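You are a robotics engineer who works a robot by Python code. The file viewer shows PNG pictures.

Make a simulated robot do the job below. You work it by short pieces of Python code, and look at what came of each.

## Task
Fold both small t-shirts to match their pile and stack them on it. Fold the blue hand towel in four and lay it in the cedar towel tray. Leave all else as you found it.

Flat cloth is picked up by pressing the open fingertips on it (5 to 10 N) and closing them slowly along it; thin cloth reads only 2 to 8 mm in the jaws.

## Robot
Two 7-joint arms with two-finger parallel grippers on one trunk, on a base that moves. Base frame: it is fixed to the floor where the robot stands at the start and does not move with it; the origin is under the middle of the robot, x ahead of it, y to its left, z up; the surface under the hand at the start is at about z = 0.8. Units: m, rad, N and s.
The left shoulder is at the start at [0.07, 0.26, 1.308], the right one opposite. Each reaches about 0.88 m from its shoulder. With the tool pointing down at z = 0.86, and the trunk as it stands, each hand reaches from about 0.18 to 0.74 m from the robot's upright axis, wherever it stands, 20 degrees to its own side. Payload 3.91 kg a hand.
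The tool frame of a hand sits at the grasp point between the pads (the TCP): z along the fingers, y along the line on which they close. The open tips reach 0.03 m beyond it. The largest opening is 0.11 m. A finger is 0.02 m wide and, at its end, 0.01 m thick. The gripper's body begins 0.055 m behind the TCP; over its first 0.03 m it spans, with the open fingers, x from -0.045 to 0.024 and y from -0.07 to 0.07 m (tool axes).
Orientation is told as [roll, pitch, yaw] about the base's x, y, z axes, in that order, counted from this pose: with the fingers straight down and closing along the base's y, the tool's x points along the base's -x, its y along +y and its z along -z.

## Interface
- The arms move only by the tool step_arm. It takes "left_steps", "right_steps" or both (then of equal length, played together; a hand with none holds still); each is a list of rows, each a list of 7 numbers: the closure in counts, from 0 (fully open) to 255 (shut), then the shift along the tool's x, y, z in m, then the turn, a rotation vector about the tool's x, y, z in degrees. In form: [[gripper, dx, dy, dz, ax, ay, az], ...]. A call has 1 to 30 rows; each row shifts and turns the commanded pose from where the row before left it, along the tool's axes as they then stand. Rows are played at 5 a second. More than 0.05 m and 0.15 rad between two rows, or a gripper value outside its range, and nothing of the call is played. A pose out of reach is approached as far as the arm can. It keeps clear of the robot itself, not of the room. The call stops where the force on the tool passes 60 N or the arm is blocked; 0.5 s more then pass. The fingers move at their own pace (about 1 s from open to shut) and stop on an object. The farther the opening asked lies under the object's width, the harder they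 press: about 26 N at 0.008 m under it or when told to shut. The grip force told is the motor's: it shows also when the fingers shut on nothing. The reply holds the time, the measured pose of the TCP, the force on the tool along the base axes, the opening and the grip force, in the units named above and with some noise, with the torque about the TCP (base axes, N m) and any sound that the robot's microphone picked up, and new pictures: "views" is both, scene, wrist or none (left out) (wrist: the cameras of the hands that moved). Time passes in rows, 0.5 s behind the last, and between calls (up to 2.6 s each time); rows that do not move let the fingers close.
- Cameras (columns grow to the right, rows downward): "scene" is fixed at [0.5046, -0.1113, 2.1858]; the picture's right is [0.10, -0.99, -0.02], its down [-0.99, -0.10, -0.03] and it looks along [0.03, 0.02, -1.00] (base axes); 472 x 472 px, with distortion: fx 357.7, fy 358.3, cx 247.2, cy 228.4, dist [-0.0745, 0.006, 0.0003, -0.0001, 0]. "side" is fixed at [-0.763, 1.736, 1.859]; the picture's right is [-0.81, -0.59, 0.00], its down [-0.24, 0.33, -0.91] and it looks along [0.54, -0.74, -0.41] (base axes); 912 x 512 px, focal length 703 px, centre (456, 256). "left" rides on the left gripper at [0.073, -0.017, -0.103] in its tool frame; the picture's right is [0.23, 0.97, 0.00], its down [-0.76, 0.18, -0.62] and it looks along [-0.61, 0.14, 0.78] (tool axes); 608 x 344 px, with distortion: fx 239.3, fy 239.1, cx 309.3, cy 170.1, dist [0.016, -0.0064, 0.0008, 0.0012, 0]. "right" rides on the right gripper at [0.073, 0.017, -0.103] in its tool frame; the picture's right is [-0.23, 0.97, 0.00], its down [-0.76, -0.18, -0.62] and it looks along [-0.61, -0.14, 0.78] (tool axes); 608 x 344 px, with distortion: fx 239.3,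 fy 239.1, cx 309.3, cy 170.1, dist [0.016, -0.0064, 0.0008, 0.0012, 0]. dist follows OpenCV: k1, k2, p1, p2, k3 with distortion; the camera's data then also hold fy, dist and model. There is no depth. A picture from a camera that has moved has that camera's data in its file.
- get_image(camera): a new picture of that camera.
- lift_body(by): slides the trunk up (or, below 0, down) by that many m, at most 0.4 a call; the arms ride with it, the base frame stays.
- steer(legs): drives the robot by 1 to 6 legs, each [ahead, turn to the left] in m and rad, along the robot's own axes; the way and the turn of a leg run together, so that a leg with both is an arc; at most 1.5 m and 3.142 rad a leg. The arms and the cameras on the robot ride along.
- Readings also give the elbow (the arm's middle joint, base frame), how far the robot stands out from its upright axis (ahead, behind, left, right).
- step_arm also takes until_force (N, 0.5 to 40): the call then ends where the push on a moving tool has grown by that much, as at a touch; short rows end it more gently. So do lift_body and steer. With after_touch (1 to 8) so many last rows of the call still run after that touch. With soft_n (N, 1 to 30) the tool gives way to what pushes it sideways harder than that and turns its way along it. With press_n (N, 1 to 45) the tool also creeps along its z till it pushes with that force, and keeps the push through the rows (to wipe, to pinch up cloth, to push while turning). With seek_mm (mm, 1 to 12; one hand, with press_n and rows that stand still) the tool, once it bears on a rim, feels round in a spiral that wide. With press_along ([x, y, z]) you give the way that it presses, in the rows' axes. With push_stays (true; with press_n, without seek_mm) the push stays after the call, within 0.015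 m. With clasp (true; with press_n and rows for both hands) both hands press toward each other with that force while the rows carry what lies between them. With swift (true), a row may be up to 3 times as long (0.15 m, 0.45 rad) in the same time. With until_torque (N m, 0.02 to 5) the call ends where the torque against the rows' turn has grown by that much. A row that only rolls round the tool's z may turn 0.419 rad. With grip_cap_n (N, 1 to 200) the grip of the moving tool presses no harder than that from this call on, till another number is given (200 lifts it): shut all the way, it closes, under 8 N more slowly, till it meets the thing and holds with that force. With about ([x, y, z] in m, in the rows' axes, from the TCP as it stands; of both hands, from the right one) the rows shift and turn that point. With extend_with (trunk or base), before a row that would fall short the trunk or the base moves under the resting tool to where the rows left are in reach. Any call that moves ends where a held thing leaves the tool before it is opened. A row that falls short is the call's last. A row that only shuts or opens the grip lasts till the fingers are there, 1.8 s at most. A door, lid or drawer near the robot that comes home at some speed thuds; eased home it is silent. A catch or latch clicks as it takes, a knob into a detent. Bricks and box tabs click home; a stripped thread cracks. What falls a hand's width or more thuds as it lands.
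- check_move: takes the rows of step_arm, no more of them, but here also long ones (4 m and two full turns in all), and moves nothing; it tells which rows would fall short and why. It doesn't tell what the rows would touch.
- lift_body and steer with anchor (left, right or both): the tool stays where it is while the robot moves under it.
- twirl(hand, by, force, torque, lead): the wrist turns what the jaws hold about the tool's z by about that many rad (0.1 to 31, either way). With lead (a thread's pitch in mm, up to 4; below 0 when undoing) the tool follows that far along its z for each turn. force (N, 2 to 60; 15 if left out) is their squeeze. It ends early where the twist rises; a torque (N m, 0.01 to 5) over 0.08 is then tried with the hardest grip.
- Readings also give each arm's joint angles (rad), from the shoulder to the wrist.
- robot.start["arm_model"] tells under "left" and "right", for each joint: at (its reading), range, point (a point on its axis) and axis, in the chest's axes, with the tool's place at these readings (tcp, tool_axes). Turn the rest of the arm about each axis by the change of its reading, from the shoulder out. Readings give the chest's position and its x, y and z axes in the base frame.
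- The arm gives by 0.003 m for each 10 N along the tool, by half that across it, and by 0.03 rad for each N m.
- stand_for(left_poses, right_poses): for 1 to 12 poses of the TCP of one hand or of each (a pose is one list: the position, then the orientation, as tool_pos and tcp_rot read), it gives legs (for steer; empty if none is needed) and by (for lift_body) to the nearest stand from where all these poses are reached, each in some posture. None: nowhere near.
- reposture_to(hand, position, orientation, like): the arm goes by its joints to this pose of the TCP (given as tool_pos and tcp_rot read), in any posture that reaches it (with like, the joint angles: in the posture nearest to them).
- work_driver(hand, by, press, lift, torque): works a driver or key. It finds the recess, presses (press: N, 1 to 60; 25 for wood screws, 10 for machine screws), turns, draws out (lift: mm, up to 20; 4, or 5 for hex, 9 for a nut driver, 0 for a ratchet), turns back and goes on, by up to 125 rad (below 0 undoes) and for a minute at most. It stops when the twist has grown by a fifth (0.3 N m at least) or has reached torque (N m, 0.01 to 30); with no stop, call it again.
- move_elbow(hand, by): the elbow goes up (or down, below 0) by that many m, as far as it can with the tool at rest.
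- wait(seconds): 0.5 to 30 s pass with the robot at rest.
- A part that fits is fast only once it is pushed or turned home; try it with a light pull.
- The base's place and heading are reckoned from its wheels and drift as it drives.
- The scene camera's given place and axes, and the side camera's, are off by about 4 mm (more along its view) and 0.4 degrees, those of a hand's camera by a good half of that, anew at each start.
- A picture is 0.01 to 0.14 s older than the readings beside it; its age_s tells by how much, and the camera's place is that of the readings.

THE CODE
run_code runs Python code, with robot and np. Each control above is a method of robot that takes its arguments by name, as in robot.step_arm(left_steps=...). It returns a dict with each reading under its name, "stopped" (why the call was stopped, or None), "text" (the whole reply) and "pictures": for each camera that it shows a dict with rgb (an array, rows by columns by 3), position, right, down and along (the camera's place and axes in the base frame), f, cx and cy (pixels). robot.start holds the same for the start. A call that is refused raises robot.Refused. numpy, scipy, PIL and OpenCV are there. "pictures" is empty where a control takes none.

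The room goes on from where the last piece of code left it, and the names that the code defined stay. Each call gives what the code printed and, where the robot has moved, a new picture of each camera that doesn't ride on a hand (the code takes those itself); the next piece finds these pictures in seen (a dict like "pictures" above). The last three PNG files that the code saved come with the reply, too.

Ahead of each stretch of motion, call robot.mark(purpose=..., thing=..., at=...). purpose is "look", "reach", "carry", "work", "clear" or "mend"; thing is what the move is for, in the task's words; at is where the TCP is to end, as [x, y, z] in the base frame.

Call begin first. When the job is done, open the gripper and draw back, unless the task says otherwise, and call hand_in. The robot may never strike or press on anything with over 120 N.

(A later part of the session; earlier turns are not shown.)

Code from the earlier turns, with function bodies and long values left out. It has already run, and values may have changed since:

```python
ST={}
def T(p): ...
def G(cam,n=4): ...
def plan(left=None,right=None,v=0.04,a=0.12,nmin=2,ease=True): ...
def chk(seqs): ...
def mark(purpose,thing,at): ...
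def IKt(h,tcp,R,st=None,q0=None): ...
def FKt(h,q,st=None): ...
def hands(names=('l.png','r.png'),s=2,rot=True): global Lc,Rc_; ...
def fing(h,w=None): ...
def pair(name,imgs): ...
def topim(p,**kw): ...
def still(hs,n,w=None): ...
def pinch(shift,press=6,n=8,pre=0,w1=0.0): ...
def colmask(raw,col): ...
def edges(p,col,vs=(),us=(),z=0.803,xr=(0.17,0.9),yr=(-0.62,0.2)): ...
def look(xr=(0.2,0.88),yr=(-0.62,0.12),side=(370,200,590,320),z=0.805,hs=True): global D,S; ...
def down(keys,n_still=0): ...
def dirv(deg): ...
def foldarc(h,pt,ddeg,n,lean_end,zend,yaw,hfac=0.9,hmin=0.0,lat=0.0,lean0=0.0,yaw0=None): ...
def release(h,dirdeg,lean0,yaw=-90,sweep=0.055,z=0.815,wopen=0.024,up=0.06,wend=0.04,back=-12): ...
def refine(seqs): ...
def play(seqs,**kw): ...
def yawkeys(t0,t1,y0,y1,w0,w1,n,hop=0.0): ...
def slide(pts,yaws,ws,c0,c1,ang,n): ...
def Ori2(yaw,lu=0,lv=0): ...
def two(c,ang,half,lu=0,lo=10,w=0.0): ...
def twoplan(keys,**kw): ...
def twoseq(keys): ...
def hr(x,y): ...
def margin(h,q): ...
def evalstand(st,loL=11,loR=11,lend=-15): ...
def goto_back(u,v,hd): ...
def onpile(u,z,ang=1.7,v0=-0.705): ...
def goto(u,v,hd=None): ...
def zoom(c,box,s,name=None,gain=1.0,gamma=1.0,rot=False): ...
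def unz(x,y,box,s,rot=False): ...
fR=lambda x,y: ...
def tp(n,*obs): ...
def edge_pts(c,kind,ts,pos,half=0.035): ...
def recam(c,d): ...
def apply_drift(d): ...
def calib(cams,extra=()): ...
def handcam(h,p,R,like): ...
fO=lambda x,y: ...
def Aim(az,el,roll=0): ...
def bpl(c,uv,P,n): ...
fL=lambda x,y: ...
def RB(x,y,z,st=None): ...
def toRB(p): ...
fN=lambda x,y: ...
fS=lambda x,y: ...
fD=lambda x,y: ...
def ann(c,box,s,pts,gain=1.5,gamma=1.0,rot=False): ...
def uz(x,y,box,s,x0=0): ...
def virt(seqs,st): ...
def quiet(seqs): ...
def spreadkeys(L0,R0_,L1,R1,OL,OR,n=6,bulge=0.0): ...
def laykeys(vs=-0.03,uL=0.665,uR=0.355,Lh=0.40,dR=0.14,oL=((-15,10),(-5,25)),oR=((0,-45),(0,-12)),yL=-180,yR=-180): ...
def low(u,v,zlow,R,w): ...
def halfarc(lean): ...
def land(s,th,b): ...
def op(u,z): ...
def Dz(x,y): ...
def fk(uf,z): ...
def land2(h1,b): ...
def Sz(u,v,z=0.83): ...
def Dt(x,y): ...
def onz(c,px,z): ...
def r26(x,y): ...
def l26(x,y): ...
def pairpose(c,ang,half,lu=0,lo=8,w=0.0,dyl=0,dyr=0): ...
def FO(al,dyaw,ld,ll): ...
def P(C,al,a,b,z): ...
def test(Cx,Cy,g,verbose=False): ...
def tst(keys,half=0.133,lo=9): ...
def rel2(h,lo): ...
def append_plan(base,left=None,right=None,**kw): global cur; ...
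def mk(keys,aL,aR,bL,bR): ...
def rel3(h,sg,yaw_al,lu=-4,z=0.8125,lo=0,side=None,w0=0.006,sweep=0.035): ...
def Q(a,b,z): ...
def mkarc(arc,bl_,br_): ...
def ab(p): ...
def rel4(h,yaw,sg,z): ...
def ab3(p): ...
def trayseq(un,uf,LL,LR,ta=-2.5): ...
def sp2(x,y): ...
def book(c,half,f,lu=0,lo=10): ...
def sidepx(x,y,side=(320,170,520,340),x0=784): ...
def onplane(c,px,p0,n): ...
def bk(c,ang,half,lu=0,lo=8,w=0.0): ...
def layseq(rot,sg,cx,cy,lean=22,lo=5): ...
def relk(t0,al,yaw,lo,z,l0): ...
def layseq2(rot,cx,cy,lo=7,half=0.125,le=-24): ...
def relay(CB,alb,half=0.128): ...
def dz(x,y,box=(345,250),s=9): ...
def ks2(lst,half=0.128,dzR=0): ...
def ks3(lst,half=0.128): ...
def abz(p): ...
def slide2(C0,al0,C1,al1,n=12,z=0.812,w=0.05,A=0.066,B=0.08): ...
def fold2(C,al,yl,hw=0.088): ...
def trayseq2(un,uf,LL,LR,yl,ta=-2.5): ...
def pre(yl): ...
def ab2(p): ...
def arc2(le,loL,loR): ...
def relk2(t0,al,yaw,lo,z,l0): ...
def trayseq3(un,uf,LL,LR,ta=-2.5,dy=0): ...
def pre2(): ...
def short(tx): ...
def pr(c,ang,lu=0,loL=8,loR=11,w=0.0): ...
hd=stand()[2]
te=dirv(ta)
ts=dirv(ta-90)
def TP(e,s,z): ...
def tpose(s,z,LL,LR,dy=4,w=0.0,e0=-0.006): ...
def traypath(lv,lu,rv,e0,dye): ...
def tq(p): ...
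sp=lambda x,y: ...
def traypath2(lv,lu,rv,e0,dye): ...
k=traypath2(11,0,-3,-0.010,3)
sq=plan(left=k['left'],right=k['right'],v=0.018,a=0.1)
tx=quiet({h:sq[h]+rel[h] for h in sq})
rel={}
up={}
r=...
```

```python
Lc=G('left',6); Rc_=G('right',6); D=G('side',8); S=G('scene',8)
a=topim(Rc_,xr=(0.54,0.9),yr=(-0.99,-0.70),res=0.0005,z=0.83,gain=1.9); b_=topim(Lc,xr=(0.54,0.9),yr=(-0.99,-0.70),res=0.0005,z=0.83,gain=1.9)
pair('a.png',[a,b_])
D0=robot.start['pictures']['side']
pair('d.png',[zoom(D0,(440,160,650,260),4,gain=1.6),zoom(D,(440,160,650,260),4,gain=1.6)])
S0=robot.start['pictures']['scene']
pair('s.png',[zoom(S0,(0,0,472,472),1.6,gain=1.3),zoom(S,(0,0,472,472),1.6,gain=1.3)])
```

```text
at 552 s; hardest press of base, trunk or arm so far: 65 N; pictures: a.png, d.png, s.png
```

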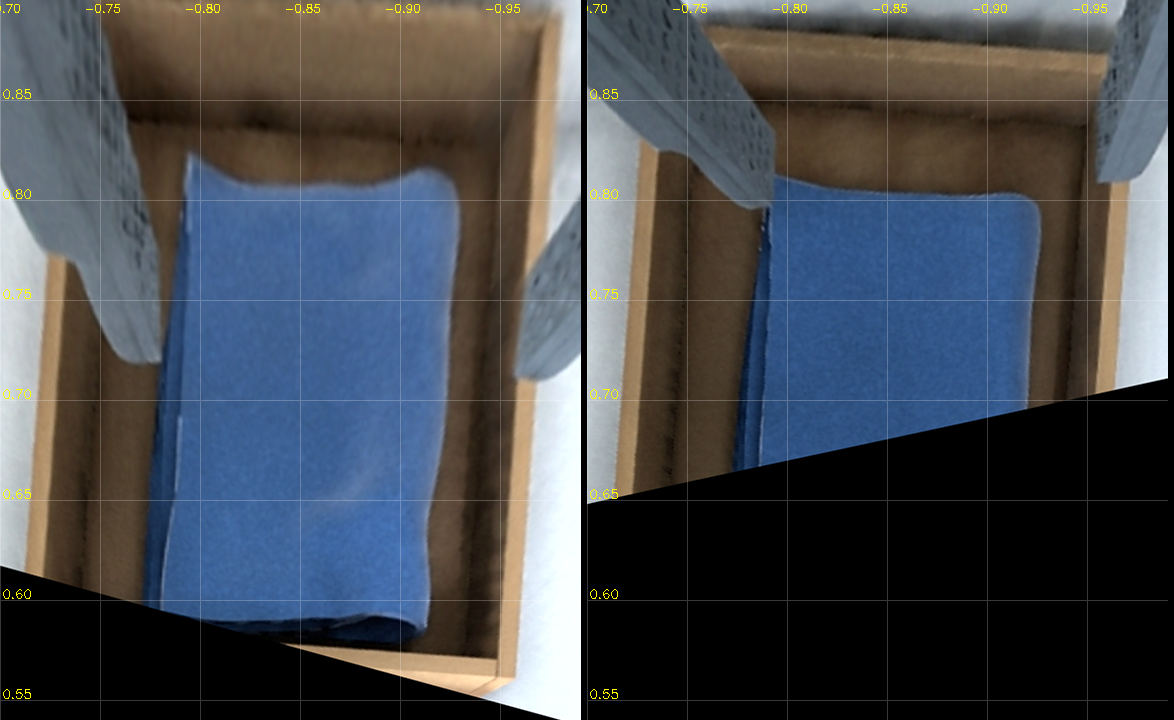

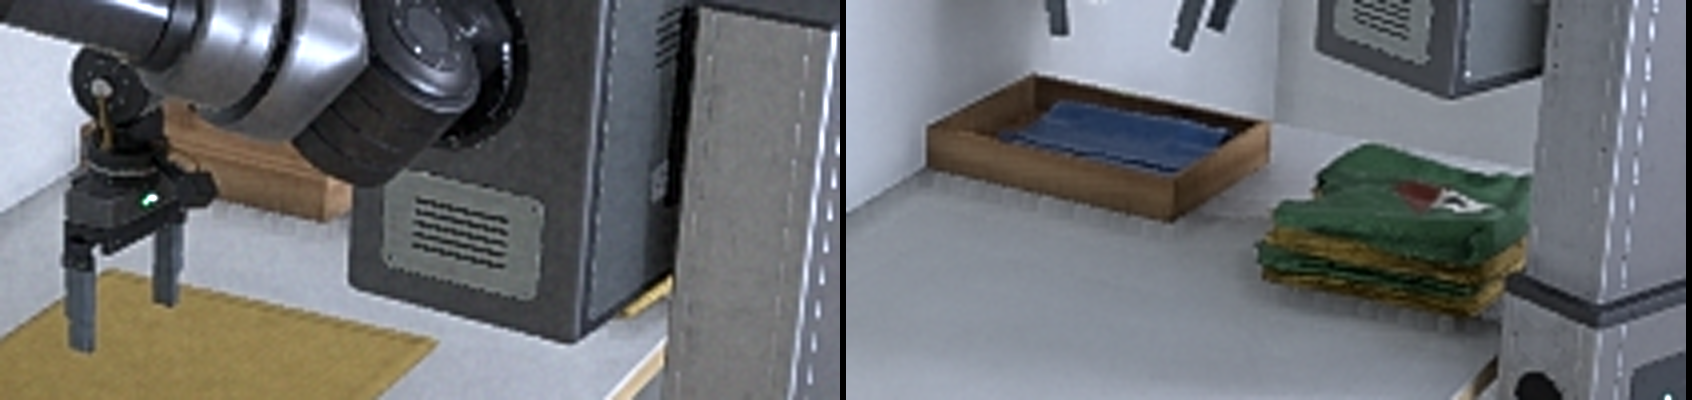

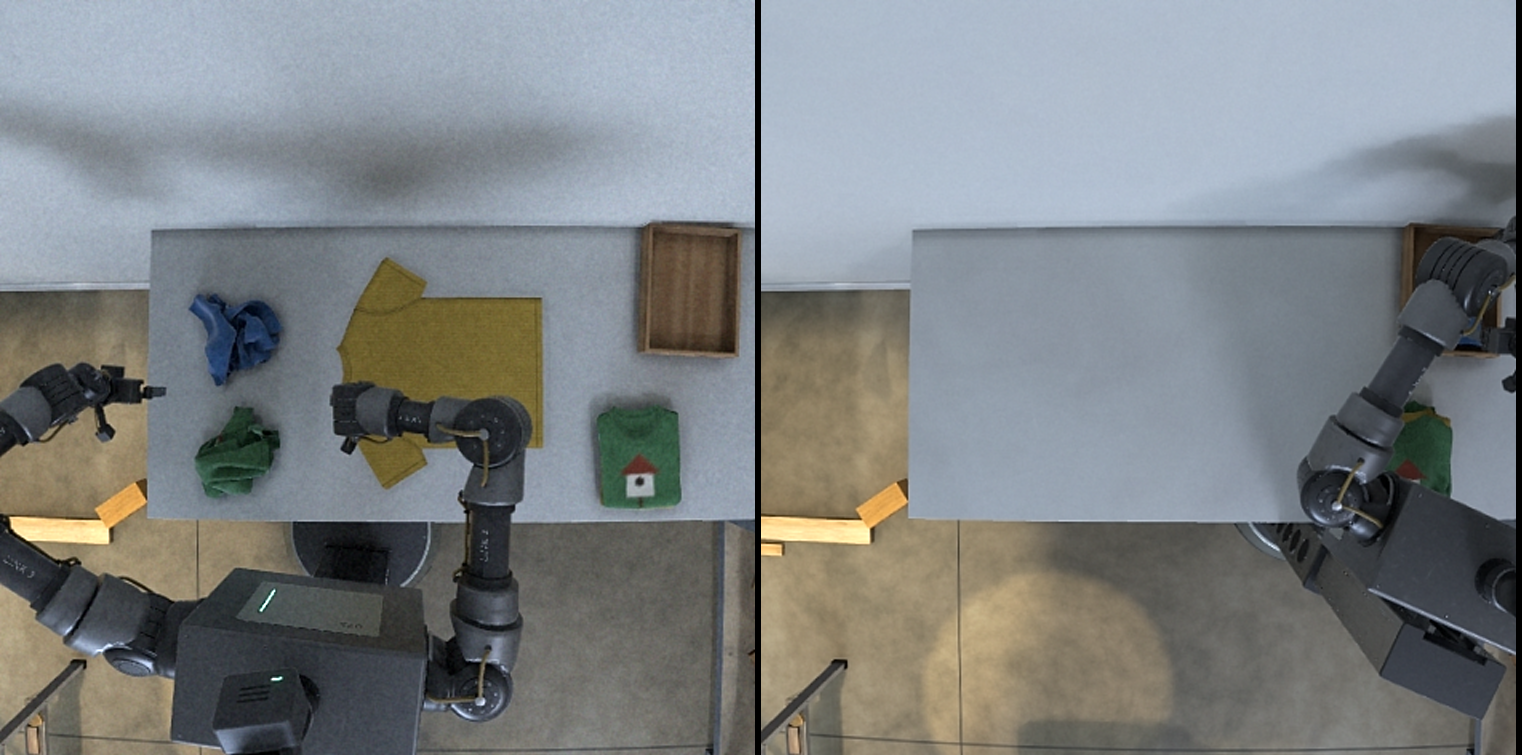

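```python
L=[(RB(0.55,0.09,1.02),FO(hd-45,-270,-5,9),0.10),(RB(0.47,0.14,1.07),FO(hd-25,-270,0,8),0.11)]
R=[(RB(0.45,-0.06,1.02),FO(hd-45,-270,0,-14),0.10),(RB(0.41,-0.13,1.07),FO(hd-25,-270,0,-10),0.11)]
sq=plan(left=L,right=R,v=0.04,a=0.13)
r=chk(sq)
if r['text'].startswith('every'):
    mark('clear','blue hand towel',L[-1][0])
    r=play(sq)
    look(xr=(0.15,0.9),yr=(-1.02,-0.5),side=(440,130,640,260),z=0.85)
```

```text
8 rows; check: every row is in reach
t=554.6 stopped=None
 l T=[ 0.6409 -0.7002  1.0998] rpy=[ 0.2  8.1 44.3] F=[-0.3  0.5  0.3] w=0.1091 gf=0.0 q=[ 2.15  0.4  -2.07  1.98 -0.99  0.44 -2.  ]
 r T=[ 0.463  -0.9232  1.0995] rpy=[ 0.1 -9.9 44.7] F=[ 0.7  0.9 -4.1] w=0.1087 gf=0.0 q=[ 2.    0.49 -1.73  2.33 -1.21  0.2   2.31]
 base T=[ 0.153 -0.624] hd=-26.2 chest z 1.258
 >left joints allow a turn about the tool's z of: [1.047, -5.061]
 >right joints allow a turn about the tool's z of: [0.698, -5.236]
 >hardest press of base, trunk or arm so far: 65 N
 >stops so far: 2
  tip left [ 0.6376 -0.7028  1.0701] err [ 0.0005 -0.0007  0.0001]
  tip right [ 0.467  -0.9199  1.0699] err [ 0.0013 -0.0006 -0.0001]
at 555 s; hardest press of base, trunk or arm so far: 65 N; pictures: scene, side, a.png, l.png, r.png
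```

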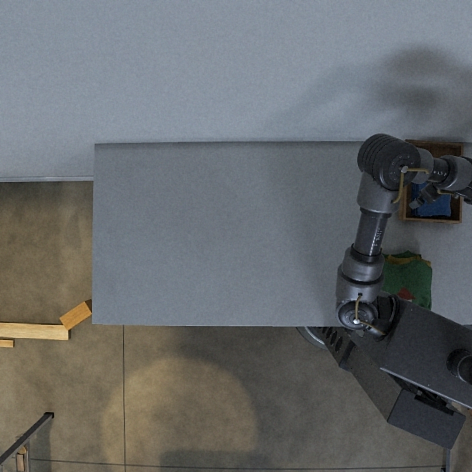

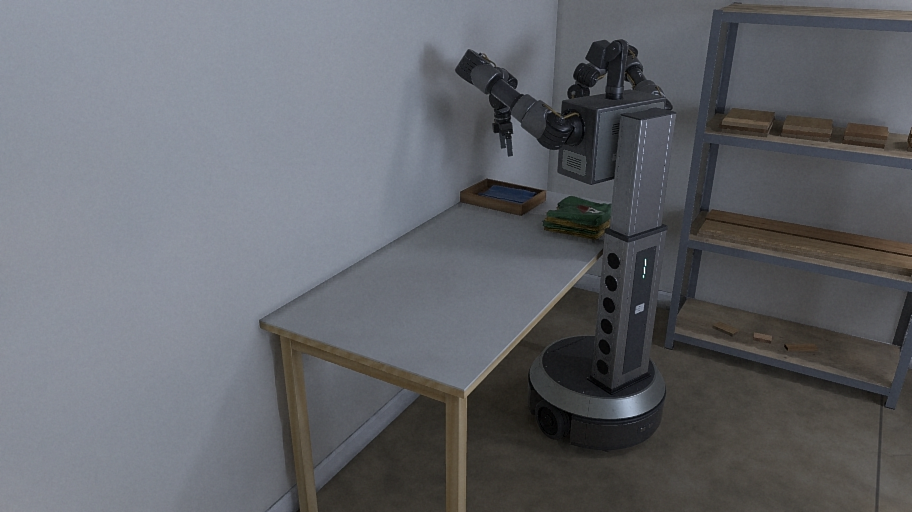

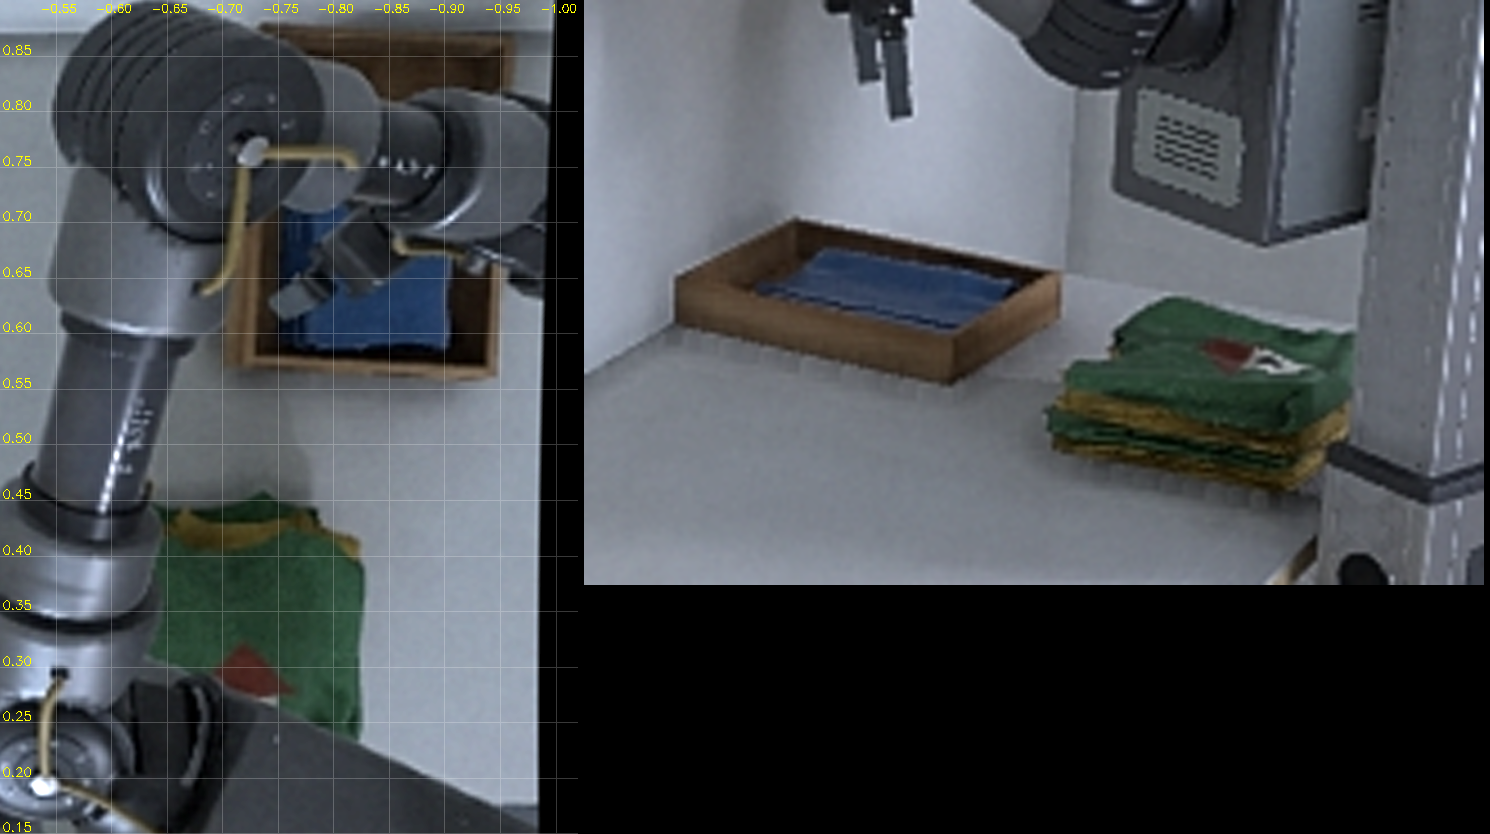

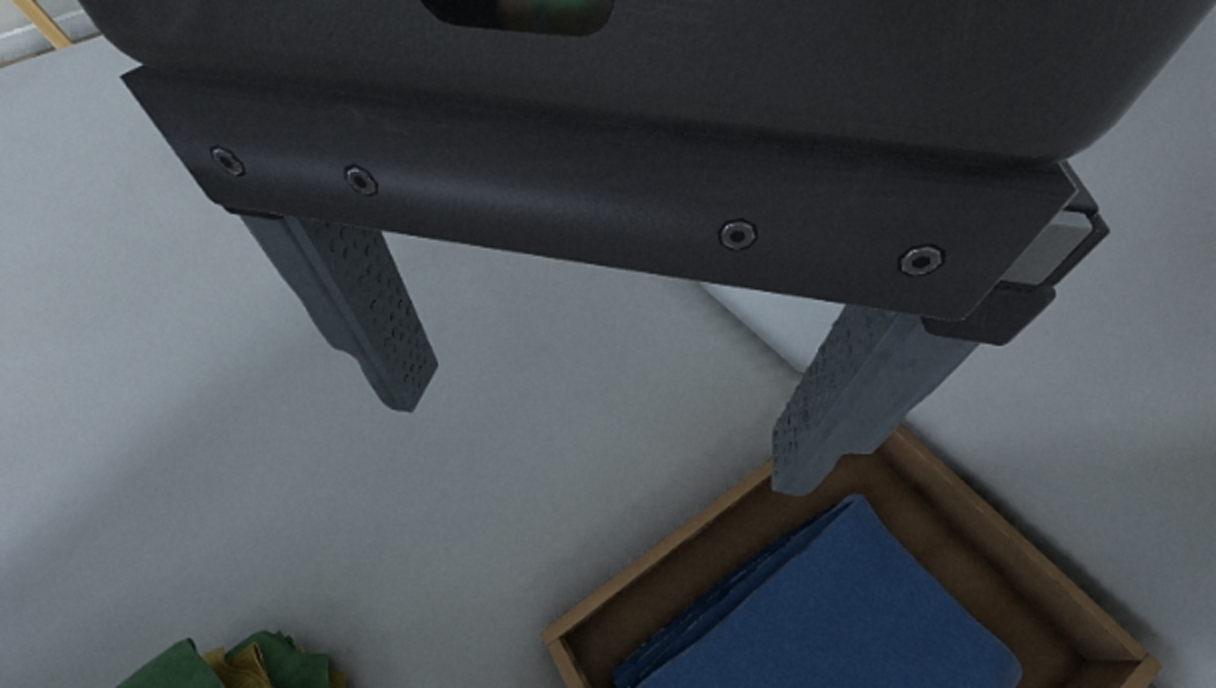

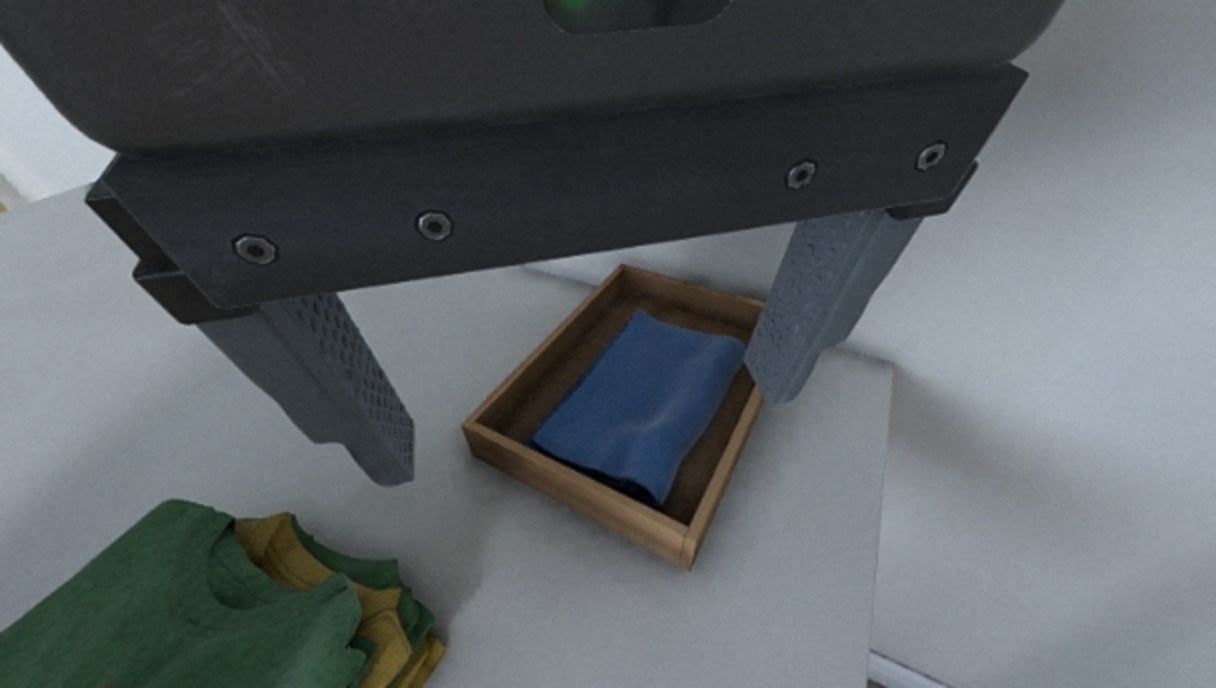

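Request:
hand_in()

```text
Handed in.
```

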